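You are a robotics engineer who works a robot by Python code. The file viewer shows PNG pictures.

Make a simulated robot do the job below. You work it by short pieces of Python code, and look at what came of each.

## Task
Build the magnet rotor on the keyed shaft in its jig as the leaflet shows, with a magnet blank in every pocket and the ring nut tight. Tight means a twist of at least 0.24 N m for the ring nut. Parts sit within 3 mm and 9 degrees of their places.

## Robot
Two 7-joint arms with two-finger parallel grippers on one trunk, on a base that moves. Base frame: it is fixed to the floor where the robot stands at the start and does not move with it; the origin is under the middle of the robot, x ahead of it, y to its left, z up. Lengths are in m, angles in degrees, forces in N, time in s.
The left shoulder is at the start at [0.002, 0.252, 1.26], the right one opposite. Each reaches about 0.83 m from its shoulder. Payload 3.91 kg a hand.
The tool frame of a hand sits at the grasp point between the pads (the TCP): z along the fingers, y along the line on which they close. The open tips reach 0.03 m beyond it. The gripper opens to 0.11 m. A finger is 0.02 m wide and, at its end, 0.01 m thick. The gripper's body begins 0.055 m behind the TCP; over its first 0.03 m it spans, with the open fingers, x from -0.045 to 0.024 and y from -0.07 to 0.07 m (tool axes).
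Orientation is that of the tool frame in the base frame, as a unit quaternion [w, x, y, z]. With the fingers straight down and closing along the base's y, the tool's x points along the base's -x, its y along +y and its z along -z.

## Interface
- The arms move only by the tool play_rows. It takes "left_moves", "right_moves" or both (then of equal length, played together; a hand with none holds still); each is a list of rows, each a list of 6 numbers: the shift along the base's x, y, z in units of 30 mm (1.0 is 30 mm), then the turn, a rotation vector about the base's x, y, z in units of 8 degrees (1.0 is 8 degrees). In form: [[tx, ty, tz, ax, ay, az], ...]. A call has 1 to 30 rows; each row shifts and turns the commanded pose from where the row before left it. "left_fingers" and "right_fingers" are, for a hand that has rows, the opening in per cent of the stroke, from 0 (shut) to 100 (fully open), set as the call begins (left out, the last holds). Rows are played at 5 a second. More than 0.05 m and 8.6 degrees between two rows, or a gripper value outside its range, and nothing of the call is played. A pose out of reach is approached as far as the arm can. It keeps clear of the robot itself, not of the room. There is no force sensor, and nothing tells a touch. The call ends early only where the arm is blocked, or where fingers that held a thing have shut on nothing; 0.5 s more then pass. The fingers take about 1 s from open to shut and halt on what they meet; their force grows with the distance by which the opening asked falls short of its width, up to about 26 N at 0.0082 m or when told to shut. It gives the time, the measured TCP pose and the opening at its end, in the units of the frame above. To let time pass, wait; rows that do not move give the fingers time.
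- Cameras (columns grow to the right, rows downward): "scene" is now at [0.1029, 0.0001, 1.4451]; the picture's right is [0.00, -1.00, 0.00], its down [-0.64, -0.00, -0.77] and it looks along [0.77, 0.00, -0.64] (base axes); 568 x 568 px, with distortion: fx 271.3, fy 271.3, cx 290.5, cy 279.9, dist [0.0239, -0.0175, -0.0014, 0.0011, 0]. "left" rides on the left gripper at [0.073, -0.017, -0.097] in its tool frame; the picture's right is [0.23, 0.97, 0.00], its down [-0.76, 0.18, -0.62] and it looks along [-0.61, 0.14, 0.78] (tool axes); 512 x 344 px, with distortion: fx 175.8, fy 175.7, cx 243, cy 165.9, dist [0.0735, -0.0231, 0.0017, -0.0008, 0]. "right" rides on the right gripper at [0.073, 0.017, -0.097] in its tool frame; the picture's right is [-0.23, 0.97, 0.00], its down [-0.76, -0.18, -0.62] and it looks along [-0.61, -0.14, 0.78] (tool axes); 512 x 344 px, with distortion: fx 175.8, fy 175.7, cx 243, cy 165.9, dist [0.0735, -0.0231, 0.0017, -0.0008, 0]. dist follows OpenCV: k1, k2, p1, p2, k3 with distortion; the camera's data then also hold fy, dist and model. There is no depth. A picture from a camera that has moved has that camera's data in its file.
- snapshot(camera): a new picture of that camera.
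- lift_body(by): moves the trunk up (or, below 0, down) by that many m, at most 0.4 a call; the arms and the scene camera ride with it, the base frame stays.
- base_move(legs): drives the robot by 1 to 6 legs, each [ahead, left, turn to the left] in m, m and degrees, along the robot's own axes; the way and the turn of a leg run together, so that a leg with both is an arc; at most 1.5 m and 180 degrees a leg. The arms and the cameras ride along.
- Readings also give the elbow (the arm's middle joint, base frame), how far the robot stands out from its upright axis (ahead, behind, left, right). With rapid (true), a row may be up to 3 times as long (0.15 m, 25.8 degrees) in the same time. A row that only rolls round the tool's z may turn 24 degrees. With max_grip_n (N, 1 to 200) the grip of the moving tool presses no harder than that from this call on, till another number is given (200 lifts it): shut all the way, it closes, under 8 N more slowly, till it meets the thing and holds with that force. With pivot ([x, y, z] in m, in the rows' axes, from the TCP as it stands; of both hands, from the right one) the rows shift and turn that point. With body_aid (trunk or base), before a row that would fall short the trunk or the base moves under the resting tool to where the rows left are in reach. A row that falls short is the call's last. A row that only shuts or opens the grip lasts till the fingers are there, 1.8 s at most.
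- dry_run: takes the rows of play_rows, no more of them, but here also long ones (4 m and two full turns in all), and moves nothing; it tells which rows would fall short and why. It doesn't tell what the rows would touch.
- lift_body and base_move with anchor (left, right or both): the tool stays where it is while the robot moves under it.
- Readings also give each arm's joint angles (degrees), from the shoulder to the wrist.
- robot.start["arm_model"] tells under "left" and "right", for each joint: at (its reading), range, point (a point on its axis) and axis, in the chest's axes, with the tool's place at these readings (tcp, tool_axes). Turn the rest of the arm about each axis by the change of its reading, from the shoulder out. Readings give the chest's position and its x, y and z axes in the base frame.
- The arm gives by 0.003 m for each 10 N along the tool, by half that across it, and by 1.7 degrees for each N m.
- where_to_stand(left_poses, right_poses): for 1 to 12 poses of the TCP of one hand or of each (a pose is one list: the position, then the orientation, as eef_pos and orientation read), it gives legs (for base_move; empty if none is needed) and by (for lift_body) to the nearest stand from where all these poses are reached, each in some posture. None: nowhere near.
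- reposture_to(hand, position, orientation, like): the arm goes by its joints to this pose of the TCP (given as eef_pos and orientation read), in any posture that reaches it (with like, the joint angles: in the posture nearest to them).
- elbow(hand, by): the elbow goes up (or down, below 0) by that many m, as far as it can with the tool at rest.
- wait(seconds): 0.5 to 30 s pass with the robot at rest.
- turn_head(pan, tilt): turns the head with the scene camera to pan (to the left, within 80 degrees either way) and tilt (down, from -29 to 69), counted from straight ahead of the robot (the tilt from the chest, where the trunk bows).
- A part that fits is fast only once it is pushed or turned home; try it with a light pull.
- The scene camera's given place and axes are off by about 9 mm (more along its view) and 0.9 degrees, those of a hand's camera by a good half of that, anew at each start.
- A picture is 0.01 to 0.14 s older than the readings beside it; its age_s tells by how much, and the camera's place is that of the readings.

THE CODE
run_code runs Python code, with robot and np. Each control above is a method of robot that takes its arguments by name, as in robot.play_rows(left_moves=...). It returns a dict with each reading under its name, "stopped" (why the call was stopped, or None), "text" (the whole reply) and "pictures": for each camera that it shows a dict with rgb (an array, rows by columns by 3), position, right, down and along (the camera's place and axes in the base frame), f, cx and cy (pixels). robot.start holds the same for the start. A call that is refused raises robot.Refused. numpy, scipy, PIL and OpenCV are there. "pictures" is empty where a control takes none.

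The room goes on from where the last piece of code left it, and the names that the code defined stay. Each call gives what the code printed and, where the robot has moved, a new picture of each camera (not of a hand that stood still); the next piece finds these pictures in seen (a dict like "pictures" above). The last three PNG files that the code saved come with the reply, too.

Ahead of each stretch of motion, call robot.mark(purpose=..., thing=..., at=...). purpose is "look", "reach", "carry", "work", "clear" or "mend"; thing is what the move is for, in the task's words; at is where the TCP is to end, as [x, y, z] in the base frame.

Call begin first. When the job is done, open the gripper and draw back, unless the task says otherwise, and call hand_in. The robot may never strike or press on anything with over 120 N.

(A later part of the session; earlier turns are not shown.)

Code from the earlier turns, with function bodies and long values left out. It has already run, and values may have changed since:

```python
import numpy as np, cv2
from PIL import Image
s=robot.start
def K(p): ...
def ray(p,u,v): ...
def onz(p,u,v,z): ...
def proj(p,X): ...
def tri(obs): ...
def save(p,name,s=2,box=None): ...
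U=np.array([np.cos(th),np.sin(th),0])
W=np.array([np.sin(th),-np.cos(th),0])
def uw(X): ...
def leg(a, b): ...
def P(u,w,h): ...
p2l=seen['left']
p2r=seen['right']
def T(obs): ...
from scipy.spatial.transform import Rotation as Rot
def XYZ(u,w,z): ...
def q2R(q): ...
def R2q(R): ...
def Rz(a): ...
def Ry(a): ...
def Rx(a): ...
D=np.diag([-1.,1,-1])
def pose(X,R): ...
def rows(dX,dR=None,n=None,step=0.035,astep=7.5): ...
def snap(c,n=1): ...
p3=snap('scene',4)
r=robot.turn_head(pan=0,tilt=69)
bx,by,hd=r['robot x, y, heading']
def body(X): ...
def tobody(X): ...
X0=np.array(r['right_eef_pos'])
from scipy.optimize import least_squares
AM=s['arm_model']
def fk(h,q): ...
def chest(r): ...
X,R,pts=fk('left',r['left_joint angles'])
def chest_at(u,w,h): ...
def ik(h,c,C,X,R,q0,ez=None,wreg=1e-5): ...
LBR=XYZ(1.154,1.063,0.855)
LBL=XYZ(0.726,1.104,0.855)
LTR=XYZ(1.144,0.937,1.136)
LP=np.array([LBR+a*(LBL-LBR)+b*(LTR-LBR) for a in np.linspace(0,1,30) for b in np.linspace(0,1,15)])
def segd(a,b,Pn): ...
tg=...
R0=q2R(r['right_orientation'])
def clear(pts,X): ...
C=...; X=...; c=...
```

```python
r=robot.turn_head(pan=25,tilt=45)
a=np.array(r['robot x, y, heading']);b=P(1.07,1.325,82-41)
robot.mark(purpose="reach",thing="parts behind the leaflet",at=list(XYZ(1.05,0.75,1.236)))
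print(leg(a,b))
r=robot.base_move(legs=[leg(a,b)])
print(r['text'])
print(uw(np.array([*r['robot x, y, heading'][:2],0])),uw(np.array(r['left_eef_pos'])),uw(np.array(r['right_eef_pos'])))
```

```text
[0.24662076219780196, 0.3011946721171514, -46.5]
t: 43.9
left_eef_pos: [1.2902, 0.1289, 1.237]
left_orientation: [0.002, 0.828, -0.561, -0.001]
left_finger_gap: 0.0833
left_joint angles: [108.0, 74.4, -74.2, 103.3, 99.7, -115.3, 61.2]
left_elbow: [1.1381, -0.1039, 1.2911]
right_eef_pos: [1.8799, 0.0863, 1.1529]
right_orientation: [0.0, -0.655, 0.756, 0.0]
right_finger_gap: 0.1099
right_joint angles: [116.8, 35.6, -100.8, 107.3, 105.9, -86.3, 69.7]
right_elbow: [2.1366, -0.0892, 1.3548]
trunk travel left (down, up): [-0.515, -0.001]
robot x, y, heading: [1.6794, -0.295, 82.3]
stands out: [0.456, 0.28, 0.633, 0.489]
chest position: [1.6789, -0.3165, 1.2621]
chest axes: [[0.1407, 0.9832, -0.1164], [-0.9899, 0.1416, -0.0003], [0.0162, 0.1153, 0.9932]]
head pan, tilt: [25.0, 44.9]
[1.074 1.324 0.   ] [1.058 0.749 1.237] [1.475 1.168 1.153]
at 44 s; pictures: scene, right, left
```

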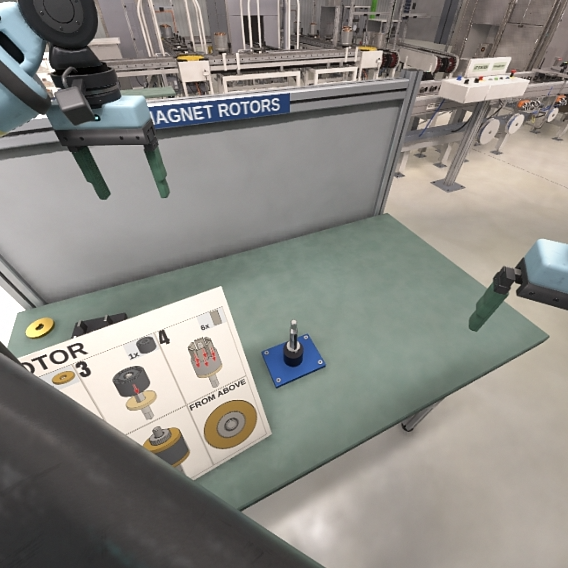

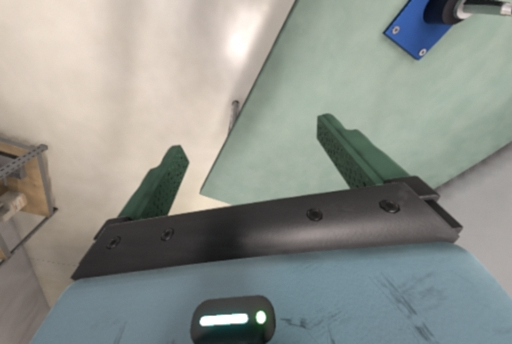

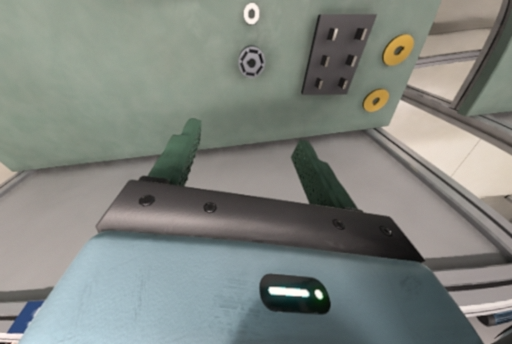

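```python
V={}
def snap(c,n=8,name=None):
    rs=[robot.snapshot(camera=c) for i in range(n)]
    ps=[x['pictures'][c] for x in rs]
    p=dict(ps[-1]);a=np.mean([q['rgb'].astype(np.float32) for q in ps],0)
    p['fl']=a;p['rgb']=np.clip(a+.5,0,255).astype(np.uint8);p['cam']=c
    p['rd']={k:v for k,v in rs[-1].items() if k!='pictures'};p['r']={k:v for k,v in r.items() if k!='pictures'}
    p['psd']=np.std([q['position'] for q in ps],0)
    if name: V[name]=p
    return p
s4=snap('scene',4,'s4');l4=snap('left',12,'l4');r4=snap('right',8,'r4')
print(l4['rd'],l4['psd'],[l4[k].tolist() for k in('position','right','down','along')])
save(l4,'a.png',7,(220,0,440,130))
save(s4,'b.png',10,(240,305,345,400))
save(r4,'c.png',8,(372,0,512,80))
print('disc1',T([(s4,39.5,327),(l4,376,100.5)]))
for n,uv in dict(nut=(251.5,14),core=(251.5,61),d1=(376,100.5),d2=(398.5,50)).items(): print(n,uw(onz(l4,*uv,0.86 if n!='core' else 0.895)))
```

```text
{'stopped': None, 'text': 'taken', 'taken': ''} [0. 0. 0.] [[1.3327, 0.0658, 1.3346], [-0.8213, -0.5704, 0.0029], [-0.4443, 0.6429, 0.6239], [-0.3577, 0.5112, -0.7815]]
disc1 (array([0.723, 0.632, 0.879]), [array([5.5, 0.1]), array([5.1, 0.1])])
nut [1.029 0.833 0.86 ]
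core [1.036 0.759 0.895]
d1 [0.722 0.626 0.86 ]
d2 [0.714 0.735 0.86 ]
at 44 s; pictures: a.png, b.png, c.png
```

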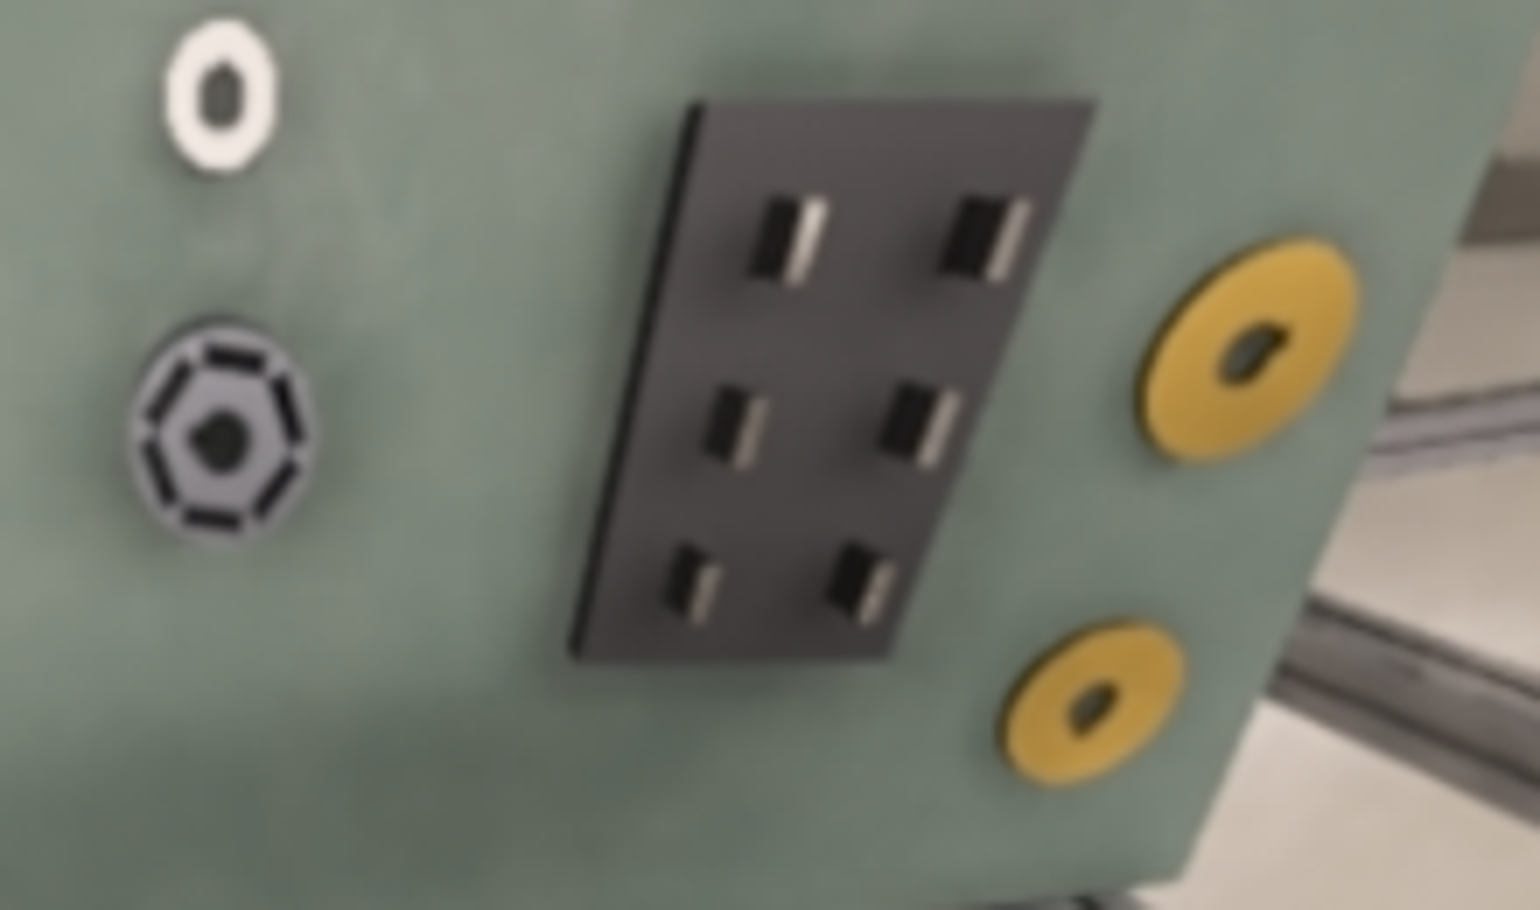

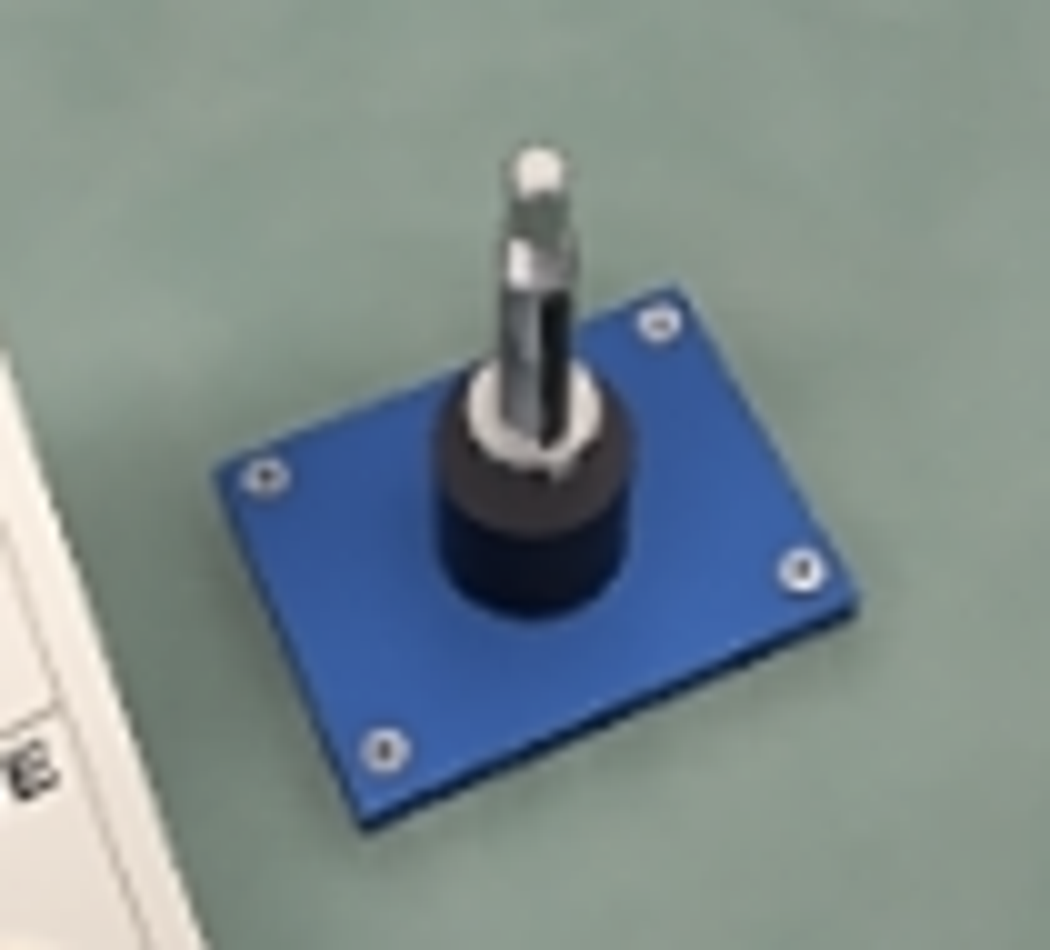

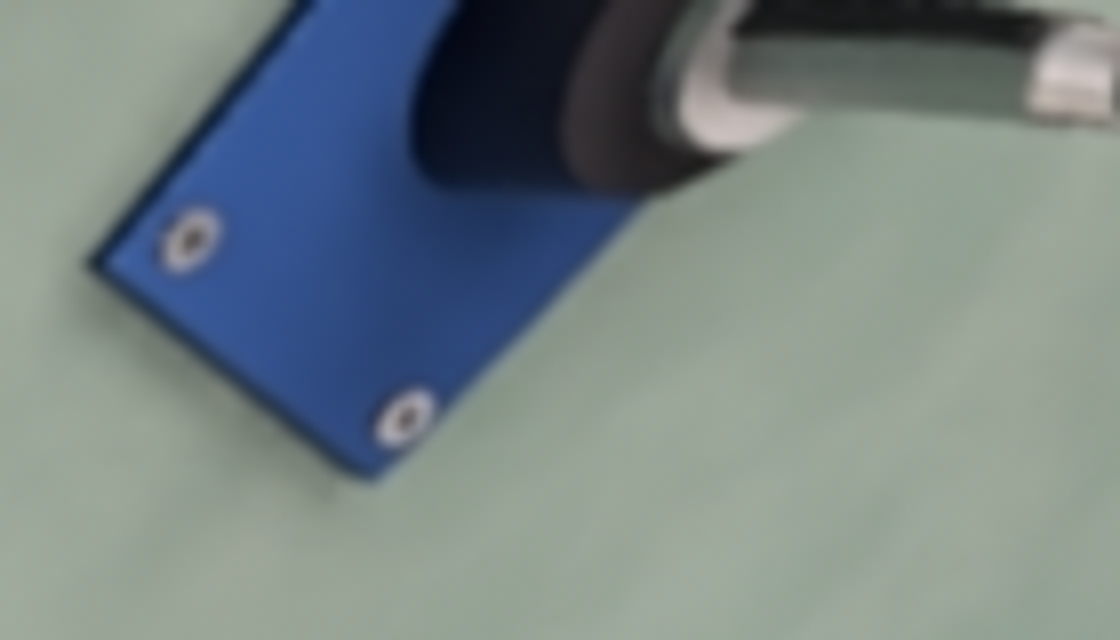

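```python
def px(box,sc,x,y): return (box[0]+x/sc-0.5,box[1]+y/sc-0.5)
bs=(240,305);br=(372,0)
print(T([(s4,*px(bs,10,801,569)),(r4,*px(br,8,191,240))]))
print(T([(s4,*px(bs,10,660,323)),(r4,*px(br,8,406,417))]))
print('corner',T([(s4,548.5,337.5),(r4,201,193)]))
for z in (0.865,):
    sc=np.array([onz(s4,*px(bs,10,*a),z) for a in[(801,569),(660,323),(264,474),(384,750)]]);print([uw(x) for x in sc],uw(sc.mean(0)))
J=sc.mean(0)
def onaxis(p,u,v,J):
    o,d=ray(p,u,v);t=((J-o)[:2]@d[:2])/(d[:2]@d[:2]);return o+t*d
for n,a in dict(top=(538,170),collar=(535,410),holder=(533,445)).items(): print(n,uw(onaxis(s4,*px(bs,10,*a),J)))
print('leaf TR',T([(s4,221,286.5),(p3,55+1322/7,190+76/7)]),uw(onz(s4,221,286.5,1.136)),'BR',uw(onz(s4,270.5,433,0.858)))
print('edge',uw(onz(s4,242,508,0.855)),uw(onz(s4,548.5,337.5,0.855)))
bl=(220,0)
for n,a,z in [('d2',(1250,352),.861),('d2 notch',(1285,328),.861),('d1',(1094,705),.861),('core',(223,441),.895),('core notch',(190,435),.895),('m1',(806,241),.895),('m2',(1007,241),.895),('m3',(750,430),.895),('m4',(938,428),.895),('m5',(704,592),.895),('m6',(877,590),.895),('r1',(705,102),.87),('r2',(1100,102),.87),('r3',(890,657),.87),('r4',(585,662),.87)]:
    print(n,uw(onz(l4,*px(bl,7,*a),z)))
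print('back edge',uw(onz(l4,388,125,.855)),uw(onz(l4,12,171,.855)))
```

```text
(array([1.303, 0.981, 0.869]), [array([-0.4, -2.4]), array([-2.1, -2.5])])
(array([1.302, 0.911, 0.871]), [array([-0.1, -1.8]), array([-1.5, -2. ])])
corner (array([1.669, 1.167, 1.009]), [array([-2.2, -5.9]), array([-3.6, -4.4])])
[array([1.302, 0.985, 0.865]), array([1.302, 0.912, 0.865]), array([1.199, 0.912, 0.865]), array([1.199, 0.985, 0.865])] [1.251 0.949 0.865]
top [1.251 0.949 1.002]
collar [1.251 0.949 0.913]
holder [1.251 0.949 0.899]
leaf TR (array([1.14 , 0.925, 1.131]), [array([ 2.2, -2.1]), array([-1.6,  0.9])]) [1.136 0.933 1.136] BR [1.147 1.075 0.858]
edge [1.063 1.159 0.855] [1.855 1.155 0.855]
d2 [0.716 0.735 0.861]
d2 notch [0.708 0.741 0.861]
d1 [0.723 0.628 0.861]
core [1.037 0.757 0.895]
core notch [1.047 0.759 0.895]
m1 [0.872 0.784 0.895]
m2 [0.817 0.777 0.895]
m3 [0.878 0.74  0.895]
m4 [0.823 0.733 0.895]
m5 [0.884 0.696 0.895]
m6 [0.829 0.689 0.895]
r1 [0.897 0.817 0.87 ]
r2 [0.788 0.804 0.87 ]
r3 [0.806 0.658 0.87 ]
r4 [0.912 0.67  0.87 ]
back edge [0.661 0.548 0.855] [1.858 0.509 0.855]
at 44 s; pictures: none, as the robot has not moved
```

```python
def jac(h,q):
    x0,R0,_=fk(h,q);Jm=np.zeros((6,7))
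    for i in range(7):
        qq=q.copy();qq[i]+=0.01;x,R,_=fk(h,qq)
        Jm[:,i]=np.r_[x-x0,cv2.Rodrigues(R@R0.T)[0].ravel()]/np.radians(0.01)
    return Jm,x0,R0
def sim(h,rd,mv,wts=np.ones(7),show=True,every=1):
    c,C=chest(rd);q=np.array(rd[h+'_joint angles'],float);rg=np.array(AM[h]['range'])
    X,R,_=fk(h,q);out=[]
    for k,m in enumerate(mv):
        for j in range(2):
            X=X+C.T@np.array(m[:3])*0.015;R=cv2.Rodrigues(C.T@np.radians(np.array(m[3:])*4))[0]@R
            for it in range(2):
                Jm,x0,R0=jac(h,q);e=np.r_[X-x0,cv2.Rodrigues(R@R0.T)[0].ravel()]
                w=np.array(wts,float)
                for _ in range(3):
                    dq=np.degrees(w*(Jm.T@np.linalg.solve((Jm*w)@Jm.T+1e-6*np.eye(6),e)))
                    bad=((q+dq<rg[:,0])&(dq<0))|((q+dq>rg[:,1])&(dq>0))
                    if not bad.any():break
                    w[bad]=0
                q=q+dq
        x,_,pts=fk(h,q);pts=c+pts@C.T;x=c+C@x
        out.append((q.copy(),clear(pts,x)))
        if show and (k%every==0 or k==len(mv)-1): print(k,np.round(q),uw(x),uw(pts[3]),clear(pts,x))
    return out
mv=rows(np.array([-0.08,0.26,0.13]),Rz(30));print(sim('left',s,mv,show=False)[-1][0])
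X1=XYZ(0.735,0.72,1.02)
XL=np.array(r['left_eef_pos']);RL=q2R(r['left_orientation'])
mvL=rows(X1-XL,Rz(78)@D@RL.T,n=16);sim('left',r,mvL,every=3)
az=11;a=np.array([np.cos(np.radians(az)),np.sin(np.radians(az)),0]);pt=np.radians(15)
zt=-a*np.cos(pt)-np.array([0,0,np.sin(pt)]);xt=-a*np.sin(pt)+np.array([0,0,np.cos(pt)]);RR=np.c_[xt,np.cross(zt,xt),zt]
cam=np.r_[J[:2],1.06]+0.165*a;XR=cam-RR@[0.073,0.017,-0.097];print(uw(XR))
c,C=chest(r)
print(ik('right',c,C,XR,RR,r['right_joint angles'])[:2])
mvR=rows(XR-np.array(r['right_eef_pos']),RR@q2R(r['right_orientation']).T);print(len(mvR));sim('right',r,mvR,every=3)
print(robot.dry_run(left_moves=mvL)['text'],robot.dry_run(right_moves=mvR)['text'])
```

```text
[ 110.1044   74.735   -76.1281  103.6722  100.4557 -114.9774   61.7858]
0 [ 107.   78.  -75.  106.   99. -114.   57.] [1.038 0.75  1.222] [0.77  0.834 1.284] [0.077 0.143 0.214]
3 [ 103.   90.  -77.  111.   97. -109.   43.] [0.977 0.744 1.182] [0.713 0.867 1.27 ] [0.07  0.114 0.213]
6 [ 101.  101.  -81.  113.   94. -102.   28.] [0.916 0.739 1.141] [0.667 0.907 1.262] [0.066 0.093 0.219]
9 [ 98. 110. -86. 112.  92. -96.  11.] [0.856 0.734 1.1  ] [0.635 0.947 1.259] [0.065 0.089 0.23 ]
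12 [ 97. 116. -92. 108.  89. -88.  -6.] [0.795 0.728 1.059] [0.615 0.979 1.258] [0.072 0.085 0.241]
15 [ 97. 120. -99. 101.  88. -81. -23.] [0.734 0.723 1.019] [0.605 0.999 1.255] [0.077 0.081 0.253]
[1.32  1.008 0.964]
(array([ 62.0467,  18.7892, -79.9902,  76.1613, 136.9747, -51.0417,
        89.8235]), np.float64(1.2158495872492014e-06))
14
0 [ 114.   34. -100.  104.  109.  -84.   72.] [1.464 1.159 1.139] [1.557 1.457 1.342] [0.528 0.403 0.377]
3 [105.  31. -99.  97. 119. -78.  79.] [1.431 1.125 1.098] [1.56  1.432 1.3  ] [0.528 0.386 0.324]
6 [ 95.  28. -97.  90. 127. -69.  84.] [1.398 1.09  1.058] [1.557 1.415 1.248] [0.522 0.371 0.272]
9 [ 84.  25. -94.  85. 135. -60.  86.] [1.365 1.056 1.018] [1.545 1.405 1.188] [0.509 0.35  0.224]
12 [ 71.  21. -90.  79. 143. -51.  86.] [1.331 1.022 0.977] [1.519 1.399 1.122] [0.486 0.315 0.182]
13 [ 67.  20. -88.  77. 146. -48.  85.] [1.32  1.011 0.964] [1.506 1.398 1.099] [0.474 0.299 0.17 ]
every row is in reach every row is in reach
at 44 s; pictures: scene
```

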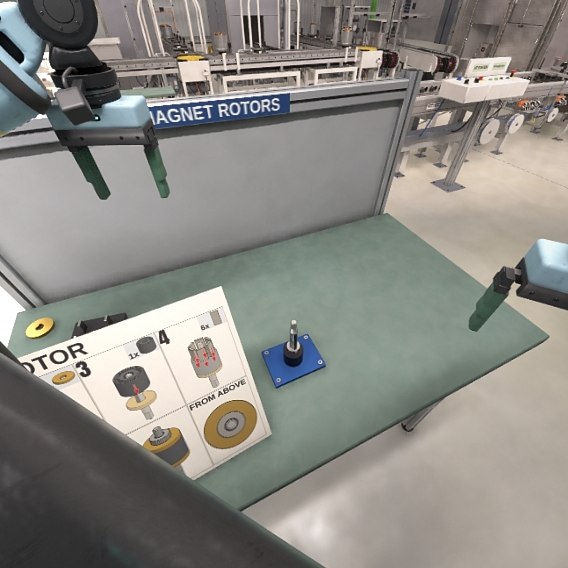

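```python
mvR=rows(XR-np.array(r['right_eef_pos']),RR@q2R(r['right_orientation']).T,n=16)
robot.mark(purpose="reach",thing="first end disc",at=list(XYZ(0.716,0.735,0.887)))
def show(r,h='left'):
    R=q2R(r[h+'_orientation']);e=Rot.from_matrix(R@D.T).as_euler('ZYX',degrees=True)
    print(r['t'],r['stopped'],h,np.round([np.array(r[h+'_eef_pos'])@U,np.array(r[h+'_eef_pos'])@W,r[h+'_eef_pos'][2]],4),'ypr',np.round(e,2),'gap',r[h+'_finger_gap'],r[h+'_joint angles'],'elbow',uw(np.array(r[h+'_elbow'])),r['trunk travel left (down, up)'])
r=robot.play_rows(left_moves=mvL[:8],right_moves=mvR[:8],left_fingers=72);show(r);show(r,'right')
l5=snap('left',12,'l5');r5=snap('right',12,'r5');s5=snap('scene',3,'s5')
if r['stopped'] is None:
    r=robot.play_rows(left_moves=mvL[8:],right_moves=mvR[8:]);show(r);show(r,'right')
    l6=snap('left',12,'l6');r6=snap('right',16,'r6');s6=snap('scene',3,'s6')
    save(l5,'a.png',3,(0,0,512,250));save(l6,'b.png',3,(0,0,512,250));save(r6,'c.png',5,(120,0,380,220))
```

```text
46.5 None left [0.8972 0.7365 1.1281] ypr [94.94 -0.25  0.07] gap 0.079 [97.6, 104.1, -80.5, 113.3, 93.9, -99.5, 22.5] elbow [0.654 0.919 1.265] [-0.515, -0.001]
46.5 None right [1.3971 1.0912 1.059 ] ypr [56.05 36.29 15.61] gap 0.1099 [94.6, 28.2, -96.5, 90.2, 126.4, -69.6, 83.7] elbow [1.556 1.416 1.246] [-0.515, -0.001]
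48.6 None left [0.7365 0.7209 1.0211] ypr [77.91 -0.25 -0.05] gap 0.079 [96.9, 120.0, -98.6, 101.7, 88.3, -81.7, -22.1] elbow [0.605 0.997 1.257] [-0.515, -0.001]
48.6 None right [1.3226 1.007  0.9647] ypr [12.   74.87  0.95] gap 0.1099 [63.9, 19.3, -82.9, 76.0, 140.4, -50.1, 87.6] elbow [1.502 1.397 1.086] [-0.515, -0.001]
at 49 s; pictures: scene, right, left, a.png, b.png, c.png
```

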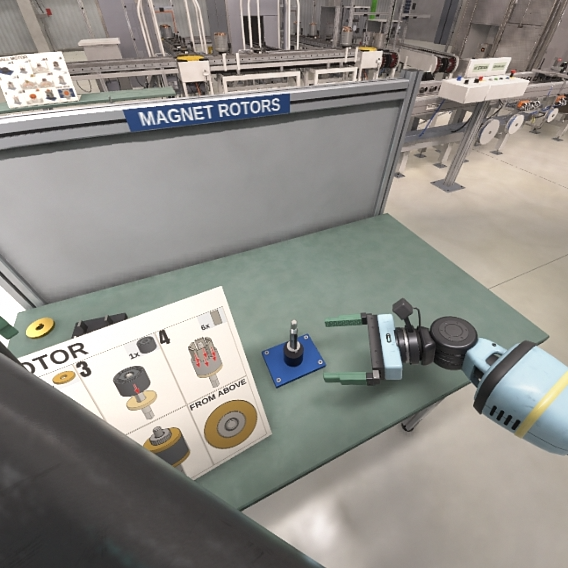

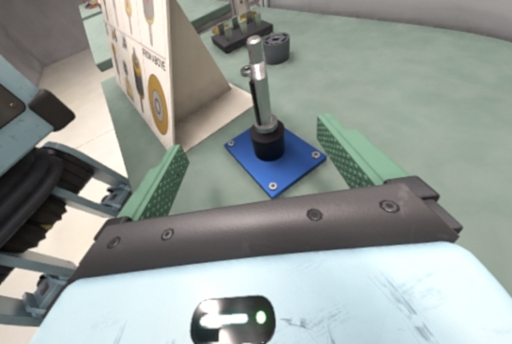

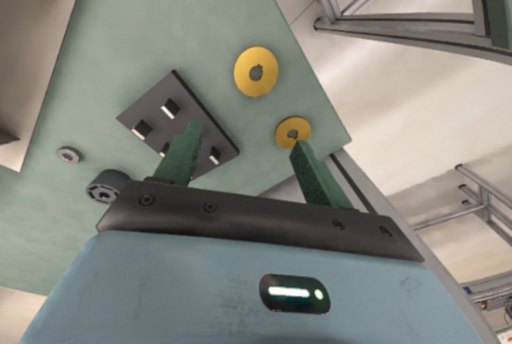

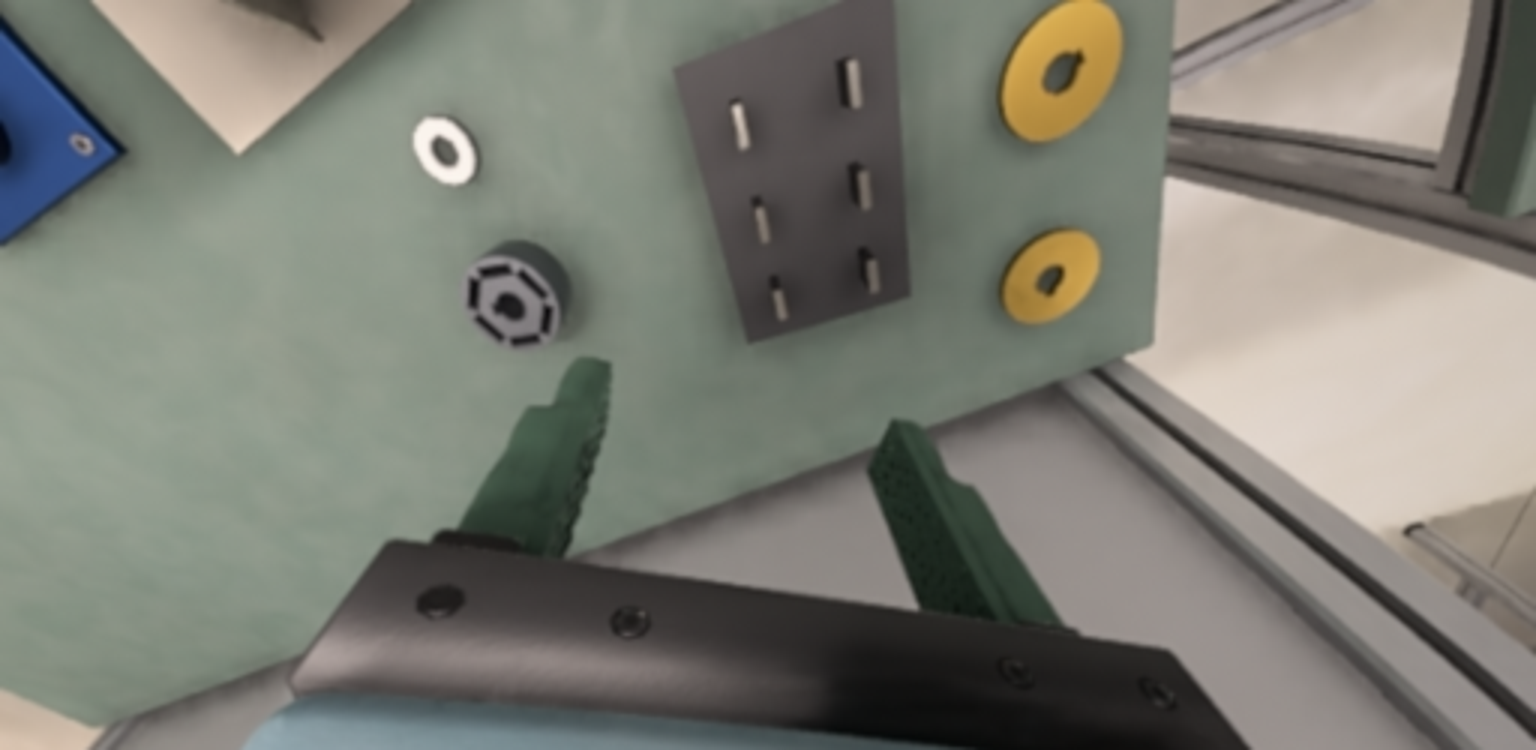

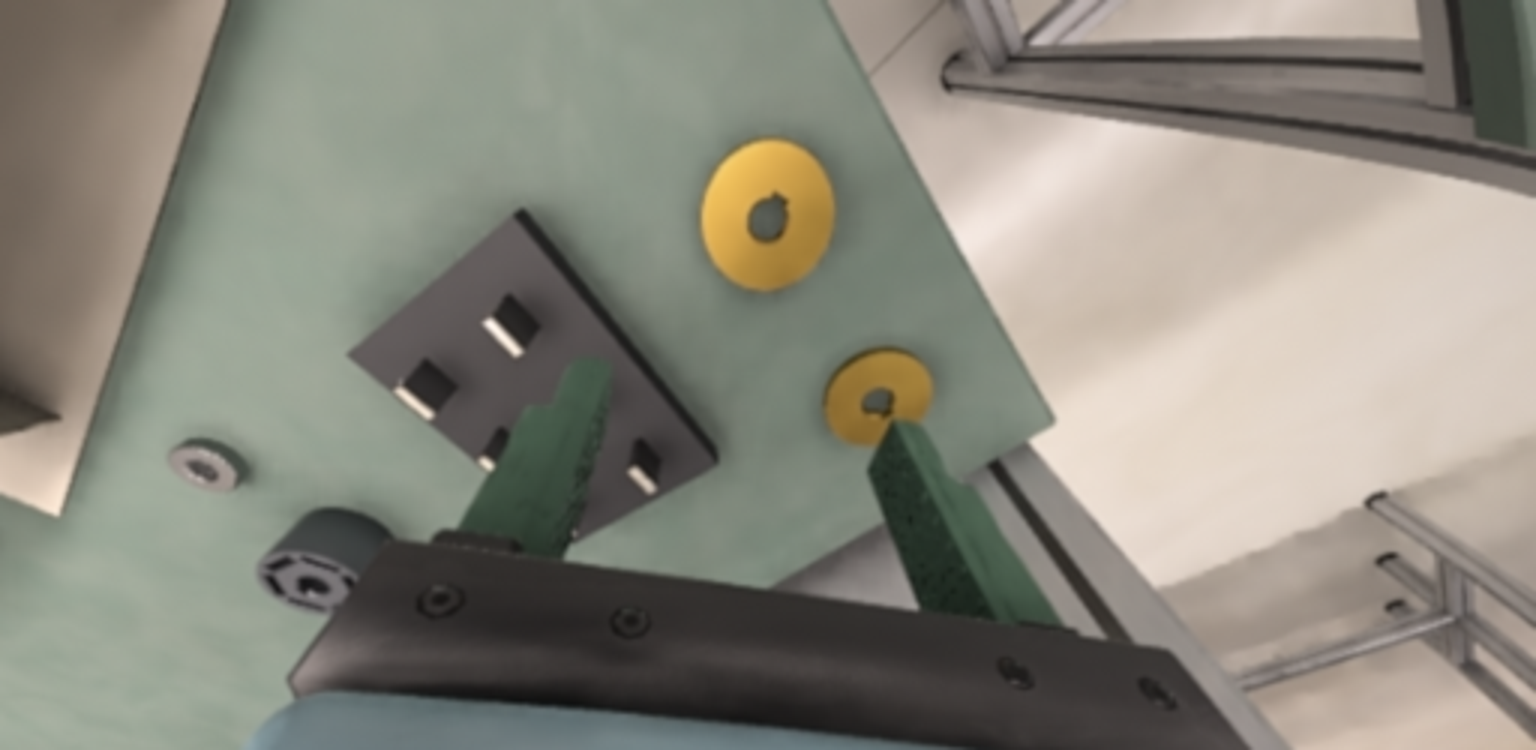

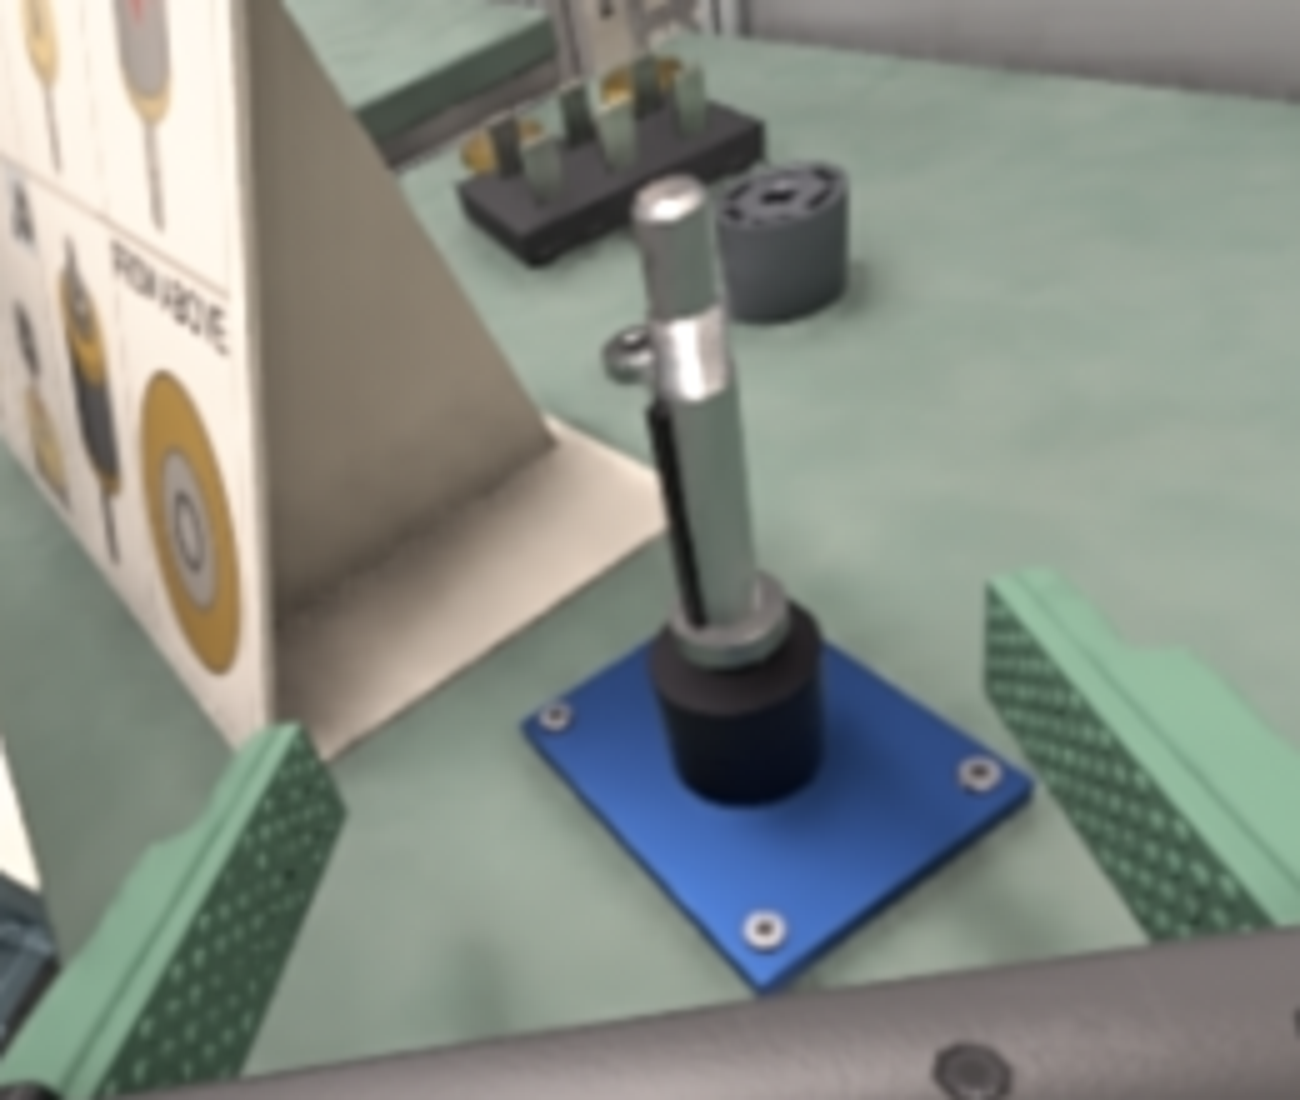

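```python
import time
CAL={'left':np.zeros(6),'right':np.zeros(6),'scene':np.zeros(6)}  # camera-frame corrections: t(m), rotvec(rad)
def camRT(p,cal=None,dv=None):
    R=np.c_[p['right'],p['down'],p['along']];u_,_,v_=np.linalg.svd(R);R=u_@v_;t=np.array(p['position'],float)
    c=(CAL[p['cam']] if cal is None else cal)+(p.get('dv',np.zeros(6)) if dv is None else dv)
    return R@cv2.Rodrigues(c[3:])[0],t+R@c[:3]
def projRT(p,R,t,X):
    c=(np.atleast_2d(X)-t)@R;x=c[:,0]/c[:,2];y=c[:,1]/c[:,2];k1,k2,p1_,p2_,_=p['dist'];r2=x*x+y*y;f=1+k1*r2+k2*r2*r2
    return np.c_[p['f']*(x*f+2*p1_*x*y+p2_*(r2+2*x*x))+p['cx'],p['fy']*(y*f+p1_*(r2+2*y*y)+2*p2_*x*y)+p['cy']]
def proj(p,X): return projRT(p,*camRT(p),np.array(X,float))
def ray(p,u,v):
    n=cv2.undistortPointsIter(np.array([[[u,v]]],float),K(p),np.array(p['dist'],float),None,None,(3,50,1e-9))[0,0]
    R,t=camRT(p);d=R@[n[0],n[1],1];return t,d/np.linalg.norm(d)
def circ(r_,n=72): a=np.linspace(0,2*np.pi,n,endpoint=False);return np.c_[np.cos(a),np.sin(a)]*r_
def rect(a,b,cx=0): return np.array([[cx-a/2,-b/2],[cx+a/2,-b/2],[cx+a/2,b/2],[cx-a/2,b/2]])
def dens(P2,n=8): return np.concatenate([np.linspace(P2[i],P2[(i+1)%len(P2)],n,endpoint=False) for i in range(len(P2))])
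def keyhole(r_,kw,kr):
    a0=np.arcsin(kw/2/r_);a=np.linspace(a0,2*np.pi-a0,48);return np.r_[np.c_[np.cos(a),np.sin(a)]*r_,[[kr,-kw/2],[kr,kw/2]]]
def lift(P2,x,y,z,yaw=0):  # mm in, m out
    c_,s_=np.cos(np.radians(yaw)),np.sin(np.radians(yaw))
    return np.c_[P2@np.array([[c_,s_],[-s_,c_]])+[x,y],np.full(len(P2),z)]/1000
SS=8
def labels(p,box,ops,RT=None):
    R,t=RT or camRT(p);w_,h_=(box[2]-box[0])*SS,(box[3]-box[1])*SS
    L=np.zeros((h_,w_),np.uint8)
    def pp(X): return np.round(((projRT(p,R,t,X)-box[:2]+0.5)*SS-0.5)*16).astype(np.int32)
    for op in ops:
        if op[0]=='poly': cv2.fillPoly(L,[pp(op[2])],op[1],shift=4)
        elif op[0]=='hull': cv2.fillPoly(L,[cv2.convexHull(pp(np.concatenate(op[2:])))[:,0]],op[1],shift=4)
        elif op[0]=='and':
            a=np.zeros_like(L);b=a.copy();cv2.fillPoly(a,[pp(op[2])],1,shift=4);cv2.fillPoly(b,[pp(op[3])],1,shift=4);L[(a&b)>0]=op[1]
    return L
SIG={'left':0.95,'right':0.8,'scene':0.5};GAM=1.0
def synth(p,box,ops,wt,sig=None,RT=None,quad=(0,2)):
    L=labels(p,box,ops,RT);w_,h_=box[2]-box[0],box[3]-box[1];sig=sig or SIG[p['cam']]
    yy,xx=np.mgrid[0:h_,0:w_];xx=xx/w_-.5;yy=yy/h_-.5;B=[]
    for l in range(max(o[1] for o in ops)+1):
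        m=cv2.resize((L==l).astype(np.float32),(w_*2,h_*2),interpolation=cv2.INTER_AREA)
        m=cv2.resize(cv2.GaussianBlur(m,(0,0),sig*2),(w_,h_),interpolation=cv2.INTER_AREA)
        B+=[m,m*xx,m*yy]
        if l in quad: B+=[m*xx*xx,m*xx*yy,m*yy*yy]
        if l==0: B+=[m*cv2.GaussianBlur(1-m,(0,0),4)]
    B=np.stack(B,-1).astype(float);I=255*(p['fl'][box[1]:box[3],box[0]:box[2]]/255)**GAM
    Bm=B[wt];co=np.linalg.solve(Bm.T@Bm+1e-4*np.eye(B.shape[-1]),Bm.T@I[wt]);S=B@co
    return (S-I)[wt].ravel(),S,I,L
def roi(p,ops,pad=4,excl=None,only=None):
    P_=np.concatenate([proj(p,x) for o in ops for x in o[2:]]) if only is None else proj(p,only);H,Wd=p['rgb'].shape[:2]
    box=np.array([max(0,int(P_[:,0].min())-pad-1),max(0,int(P_[:,1].min())-pad-1),min(Wd,int(P_[:,0].max())+pad+3),min(H,int(P_[:,1].max())+pad+3)])
    m=np.zeros((H,Wd),np.uint8);cv2.fillPoly(m,[cv2.convexHull(np.round(P_).astype(np.int32))[:,0]],1)
    if pad>0: m=cv2.dilate(m,cv2.getStructuringElement(cv2.MORPH_ELLIPSE,(2*pad+1,)*2))
    for e in excl or []: cv2.fillPoly(m,[np.round(e).astype(np.int32)],0)
    return box,m[box[1]:box[3],box[0]:box[2]]>0
def fit(ps,model,par,free,excl=None,its=8,pad=4,only=None,passes=2):
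    if isinstance(ps,dict): ps=[ps];excl=[excl]
    excl=excl or [None]*len(ps);par=dict(par)
    st={k:(1.5 if 'yaw' in k else 0.08 if k=='sig' else 0.25) for k in free}
    for ps_ in range(passes):
        rs=[roi(p,model(par,p),pad,e,None if only is None else only(par)) for p,e in zip(ps,excl)]
        def f(q): return np.concatenate([synth(p,b,model(q,p),w,q.get('sig'))[0] for p,(b,w) in zip(ps,rs)])
        e=f(par)
        for it in range(its):
            Jm=np.stack([(f({**par,k:par[k]+st[k]})-f({**par,k:par[k]-st[k]}))/2 for k in free],1)
            d=-np.linalg.solve(Jm.T@Jm+np.eye(len(free))*20,Jm.T@e);ok=False
            for a_ in (1,0.4):
                q={**par,**{k:par[k]+a_*np.clip(d[i],-8,8)*st[k] for i,k in enumerate(free)}};e2=f(q)
                if e2@e2<e@e: par,e,ok=q,e2,True;break
            if not ok or np.abs(d).max()<0.04:break
    par['rms']=float(np.sqrt(np.mean(e**2)));ims=[]
    for p,(b,w) in zip(ps,rs):
        _,S,I,L=synth(p,b,model(par,p),w,par.get('sig'));S[~w]=0;im=np.concatenate([I,S],0)
        ims.append((255*(np.clip(im,0,255)/255)**(1/GAM)).astype(np.uint8))
    return par,ims
def sheet(ims,name,h=420,wmax=1600):
    ims=[cv2.resize(i,(int(i.shape[1]*h/i.shape[0]),h),interpolation=cv2.INTER_CUBIC) for i in ims];rw=[[]]
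    for i in ims:
        if rw[-1] and sum(j.shape[1] for j in rw[-1])+i.shape[1]>wmax: rw.append([])
        rw[-1].append(i)
    rw=[np.concatenate(x,1) for x in rw];m=max(x.shape[1] for x in rw)
    Image.fromarray(np.concatenate([np.pad(x,((0,0),(0,m-x.shape[1]),(0,0))) for x in rw],0)).save(name)
def pr(par,keys=None): return {k:round(float(v),2) for k,v in par.items() if keys is None or k in keys or k=='rms'}
def m_disc(q,p=None):
    a=(q['x'],q['y']);o=circ(q['R']);k=keyhole(q['r'],q['kw'],q['kr']);z=q['z'];zb=z-q['h']
    return [('hull',1,lift(o,*a,z),lift(o,*a,zb)),('poly',2,lift(o,*a,z)),('poly',3,lift(k,*a,z,q['yaw'])),('and',4,lift(k,*a,z,q['yaw']),lift(k,*a,zb,q['yaw']))]
t0=time.time();ims=[]
for GAM in (2.2,1.0):
  for p,uv in [(l4,(398.5,50)),(l5,(353.5,23.5)),(l6,(255.5,72))]:
    X=onz(p,*uv,0.861)*1000
    q,im=fit(p,m_disc,dict(x=X[0],y=X[1],z=861,h=5,R=27,r=8,kw=5,kr=10,yaw=258,sig=0.95),['x','y','R','r','yaw','kr','kw','sig']);ims+=im;print(GAM,pr(q))
sheet(ims,'a.png');print(time.time()-t0)
```

```text
2.2 {'x': 1022.07, 'y': -84.69, 'z': 861.0, 'h': 5.0, 'R': 28.08, 'r': 8.72, 'kw': 6.79, 'kr': 11.22, 'yaw': 240.61, 'sig': 0.82, 'rms': 2.42}
2.2 {'x': 1017.06, 'y': -87.25, 'z': 861.0, 'h': 5.0, 'R': 28.26, 'r': 8.91, 'kw': 6.92, 'kr': 11.36, 'yaw': 240.41, 'sig': 0.77, 'rms': 2.88}
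2.2 {'x': 1013.11, 'y': -85.98, 'z': 861.0, 'h': 5.0, 'R': 28.31, 'r': 9.13, 'kw': 7.93, 'kr': 11.17, 'yaw': 241.69, 'sig': 0.71, 'rms': 3.51}
1.0 {'x': 1022.07, 'y': -84.68, 'z': 861.0, 'h': 5.0, 'R': 28.38, 'r': 8.2, 'kw': 6.04, 'kr': 10.89, 'yaw': 241.5, 'sig': 0.77, 'rms': 3.16}
1.0 {'x': 1017.24, 'y': -87.19, 'z': 861.0, 'h': 5.0, 'R': 28.52, 'r': 8.45, 'kw': 5.99, 'kr': 10.97, 'yaw': 240.38, 'sig': 0.79, 'rms': 3.56}
1.0 {'x': 1013.25, 'y': -86.16, 'z': 861.0, 'h': 5.0, 'R': 28.51, 'r': 8.62, 'kw': 7.1, 'kr': 10.81, 'yaw': 241.67, 'sig': 0.78, 'rms': 4.07}
1.2718312740325928
at 49 s; pictures: a.png
```

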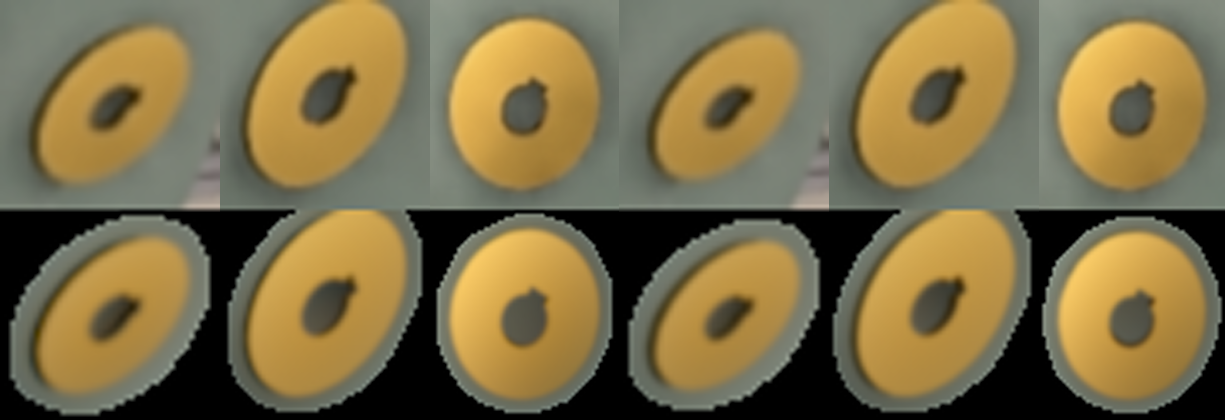

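```python
GAM=2.2;SIG['left']=0.75
def m_core(q,p=None):
    a=(q['x'],q['y']);o=circ(q['R']);k=keyhole(q['r'],q['kw'],q['kr']);z=q['z'];zb=z-q['h']
    ops=[('hull',1,lift(o,*a,z),lift(o,*a,zb)),('poly',2,lift(o,*a,z)),('poly',3,lift(k,*a,z,q['yaw']))]
    for i in range(6): ops.append(('poly',3,lift(rect(q['pt'],q['pw'],q['pr']),*a,z,q['yaw']+q.get('pyaw',30)+60*i)))
    return ops
def m_nut(q,p=None):
    a=(q['x'],q['y']);o=circ(q['R']);k=circ(q['r']);z=q['z'];zb=z-q['h']
    return [('hull',1,lift(o,*a,z),lift(o,*a,zb)),('poly',2,lift(o,*a,z)),('poly',3,lift(k,*a,z)),('and',4,lift(k,*a,z),lift(k,*a,zb))]
def box_ops(top,bot,p,l0):
    o=camRT(p)[1];cen=(top.mean(0)+bot.mean(0))/2;ops=[]
    for i in range(4):
        j=(i+1)%4;f=np.array([top[i],top[j],bot[j],bot[i]]);n=np.cross(f[1]-f[0],f[3]-f[0]);n*=np.sign(n@(f.mean(0)-cen))
        if n@(o-f.mean(0))>0: ops.append(('poly',l0+i%2,dens(f,4)))
    return ops+[('poly',l0+2,top)]
def m_mag(q,p):
    a=(q['x'],q['y']);o=rect(q['t'],q['w'])
    return box_ops(lift(o,*a,q['z'],q['yaw']),lift(o,*a,q['z']-q['h'],q['yaw']),p,3)
def m_screw(q,p=None):
    a=(q['x'],q['y']);o=circ(q['R']);z=q['z']
    return [('hull',1,lift(o,*a,z),lift(o,*a,z-q['h'])),('poly',3,lift(o,*a,z)),('poly',4,lift(circ(q['r']),*a,z))]
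def c3(x,y): return px((0,0),3,x,y)
def c7(x,y): return px(bl,7,x,y)
def cr6(x,y): return px((120,0),5,x,y)
OBS=[]  # view,name,u,v,sigma
def addfit(vn,name,uv,model,par,free,excl=None,sg=0.15,pad=3):
    p=V[vn]
    if uv is not None: X=onz(p,*uv,par['z']/1000)*1000;par={**par,'x':X[0],'y':X[1]}
    q,im=fit(p,model,par,free,excl=excl,pad=pad);uv=proj(p,np.array([q['x'],q['y'],q['z']])/1000)[0]
    OBS[:]=[o for o in OBS if o[:2]!=(vn,name)]+[(vn,name,uv[0],uv[1],sg)];ims.extend(im);print(vn,name,pr(q,free));return q
ims=[]
DISC=dict(z=861,h=5,R=28.2,r=8.8,kw=6.8,kr=11.2,yaw=241)
CORE=dict(z=895,h=40,R=27,r=8.8,kw=6.8,kr=11.2,yaw=30,pt=5,pw=18,pr=20)
NUT=dict(z=865,h=10,R=16,r=7)
MAG=dict(z=895,h=25,t=4,w=16,yaw=48)
SCR=dict(z=866,h=1,R=5,r=2)
for vn,uv in [('l4',(398.5,50)),('l5',(353.5,23.5)),('l6',(255.5,72))]: addfit(vn,'d2',uv,m_disc,DISC,['x','y','R','yaw'])
for vn,uv,ex in [('l4',c7(1094,705),None),('l5',c3(1050,278),None),('l6',c3(878,400),[np.array([c3(890,412),c3(930,418),c3(960,480),c3(855,470)])])]: addfit(vn,'d1',uv,m_disc,{**DISC,'yaw':110},['x','y','R','yaw'],ex)
for vn,uv,ex in [('l4',c7(223,441),None),('l5',c3(510,305),None),('l6',c3(308,584),[np.array([c3(380,530),c3(450,520),c3(450,650),c3(305,650)])])]: addfit(vn,'core',uv,m_core,CORE,['x','y','R','yaw','pr','pw','pt','h'],ex)
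for vn,uv in [('l4',c7(222,96)),('l5',c3(444,151)),('l6',c3(203,470))]: addfit(vn,'nut',uv,m_nut,NUT,['x','y','R','r','h'])
for vn,L_ in dict(l4=[c7(806,241),c7(1007,241),c7(750,430),c7(938,428),c7(704,592),c7(877,590)],l5=[c3(740,125),c3(853,84),c3(762,224),c3(864,190),c3(779,303),c3(871,276)],l6=[c3(415,403),c3(504,338),None,None,None,c3(641,480)]).items():
    for i,uv in enumerate(L_):
        if uv: addfit(vn,'m%d'%(i+1),uv,m_mag,MAG,['x','y','w','h','yaw'],sg=0.2)
sheet(ims,'a.png',h=300)
save(r5,'b.png',3,(0,0,512,250))
```

```text
l4 d2 {'R': 28.03, 'yaw': 240.91, 'x': 1022.03, 'y': -84.74, 'rms': 2.4}
l5 d2 {'R': 28.23, 'yaw': 240.5, 'x': 1017.1, 'y': -87.3, 'rms': 2.85}
l6 d2 {'R': 28.3, 'yaw': 242.03, 'x': 1013.18, 'y': -86.04, 'rms': 3.73}
l4 d1 {'R': 28.0, 'yaw': 129.02, 'x': 957.41, 'y': 1.52, 'rms': 2.04}
l5 d1 {'R': 28.12, 'yaw': 130.05, 'x': 952.45, 'y': -0.21, 'rms': 2.6}
l6 d1 {'R': 27.86, 'yaw': 132.94, 'x': 948.34, 'y': -0.35, 'rms': 2.19}
l4 core {'h': 40.84, 'R': 27.95, 'yaw': 27.36, 'pt': 6.8, 'pw': 19.69, 'pr': 20.9, 'x': 1278.64, 'y': 109.68, 'rms': 2.56}
l5 core {'h': 39.06, 'R': 28.55, 'yaw': 27.25, 'pt': 6.67, 'pw': 19.86, 'pr': 21.1, 'x': 1277.53, 'y': 110.44, 'rms': 2.61}
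l6 core {'h': 39.82, 'R': 28.91, 'yaw': 27.53, 'pt': 5.56, 'pw': 19.01, 'pr': 20.95, 'x': 1275.32, 'y': 112.41, 'rms': 3.9}
l4 nut {'h': 9.19, 'R': 15.08, 'r': 7.22, 'x': 1324.53, 'y': 46.67, 'rms': 5.4}
l5 nut {'h': 12.24, 'R': 15.25, 'r': 7.34, 'x': 1324.77, 'y': 47.11, 'rms': 6.07}
l6 nut {'h': 8.94, 'R': 15.8, 'r': 7.79, 'x': 1322.67, 'y': 49.66, 'rms': 6.12}
l4 m1 {'h': 28.12, 'w': 17.28, 'yaw': 35.34, 'x': 1171.7, 'y': -19.58, 'rms': 1.68}
l4 m2 {'h': 27.82, 'w': 16.66, 'yaw': 34.29, 'x': 1126.89, 'y': -50.57, 'rms': 0.94}
l4 m3 {'h': 25.46, 'w': 16.88, 'yaw': 34.08, 'x': 1148.46, 'y': 18.37, 'rms': 0.81}
l4 m4 {'h': 26.6, 'w': 17.75, 'yaw': 32.58, 'x': 1102.01, 'y': -13.36, 'rms': 1.04}
l4 m5 {'h': 25.35, 'w': 16.44, 'yaw': 32.33, 'x': 1123.22, 'y': 55.78, 'rms': 0.68}
l4 m6 {'h': 25.37, 'w': 16.41, 'yaw': 33.58, 'x': 1077.59, 'y': 24.67, 'rms': 1.18}
l5 m1 {'h': 23.74, 'w': 16.7, 'yaw': 32.35, 'x': 1171.72, 'y': -18.0, 'rms': 3.76}
l5 m2 {'h': 26.48, 'w': 17.59, 'yaw': 34.7, 'x': 1124.18, 'y': -50.64, 'rms': 1.7}
l5 m3 {'h': 25.48, 'w': 17.33, 'yaw': 32.97, 'x': 1146.02, 'y': 19.56, 'rms': 1.28}
l5 m4 {'h': 25.86, 'w': 17.84, 'yaw': 34.06, 'x': 1099.08, 'y': -12.89, 'rms': 1.07}
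l5 m5 {'h': 25.3, 'w': 17.48, 'yaw': 33.53, 'x': 1120.56, 'y': 57.13, 'rms': 0.8}
l5 m6 {'h': 25.23, 'w': 18.58, 'yaw': 33.45, 'x': 1073.66, 'y': 24.92, 'rms': 0.8}
l6 m1 {'h': 28.71, 'w': 16.83, 'yaw': 34.6, 'x': 1173.76, 'y': -13.05, 'rms': 4.83}
l6 m2 {'h': 25.23, 'w': 17.23, 'yaw': 33.86, 'x': 1125.97, 'y': -45.44, 'rms': 2.96}
l6 m6 {'h': 25.35, 'w': 16.8, 'yaw': 35.8, 'x': 1073.47, 'y': 29.86, 'rms': 2.99}
at 49 s; pictures: a.png, b.png
```

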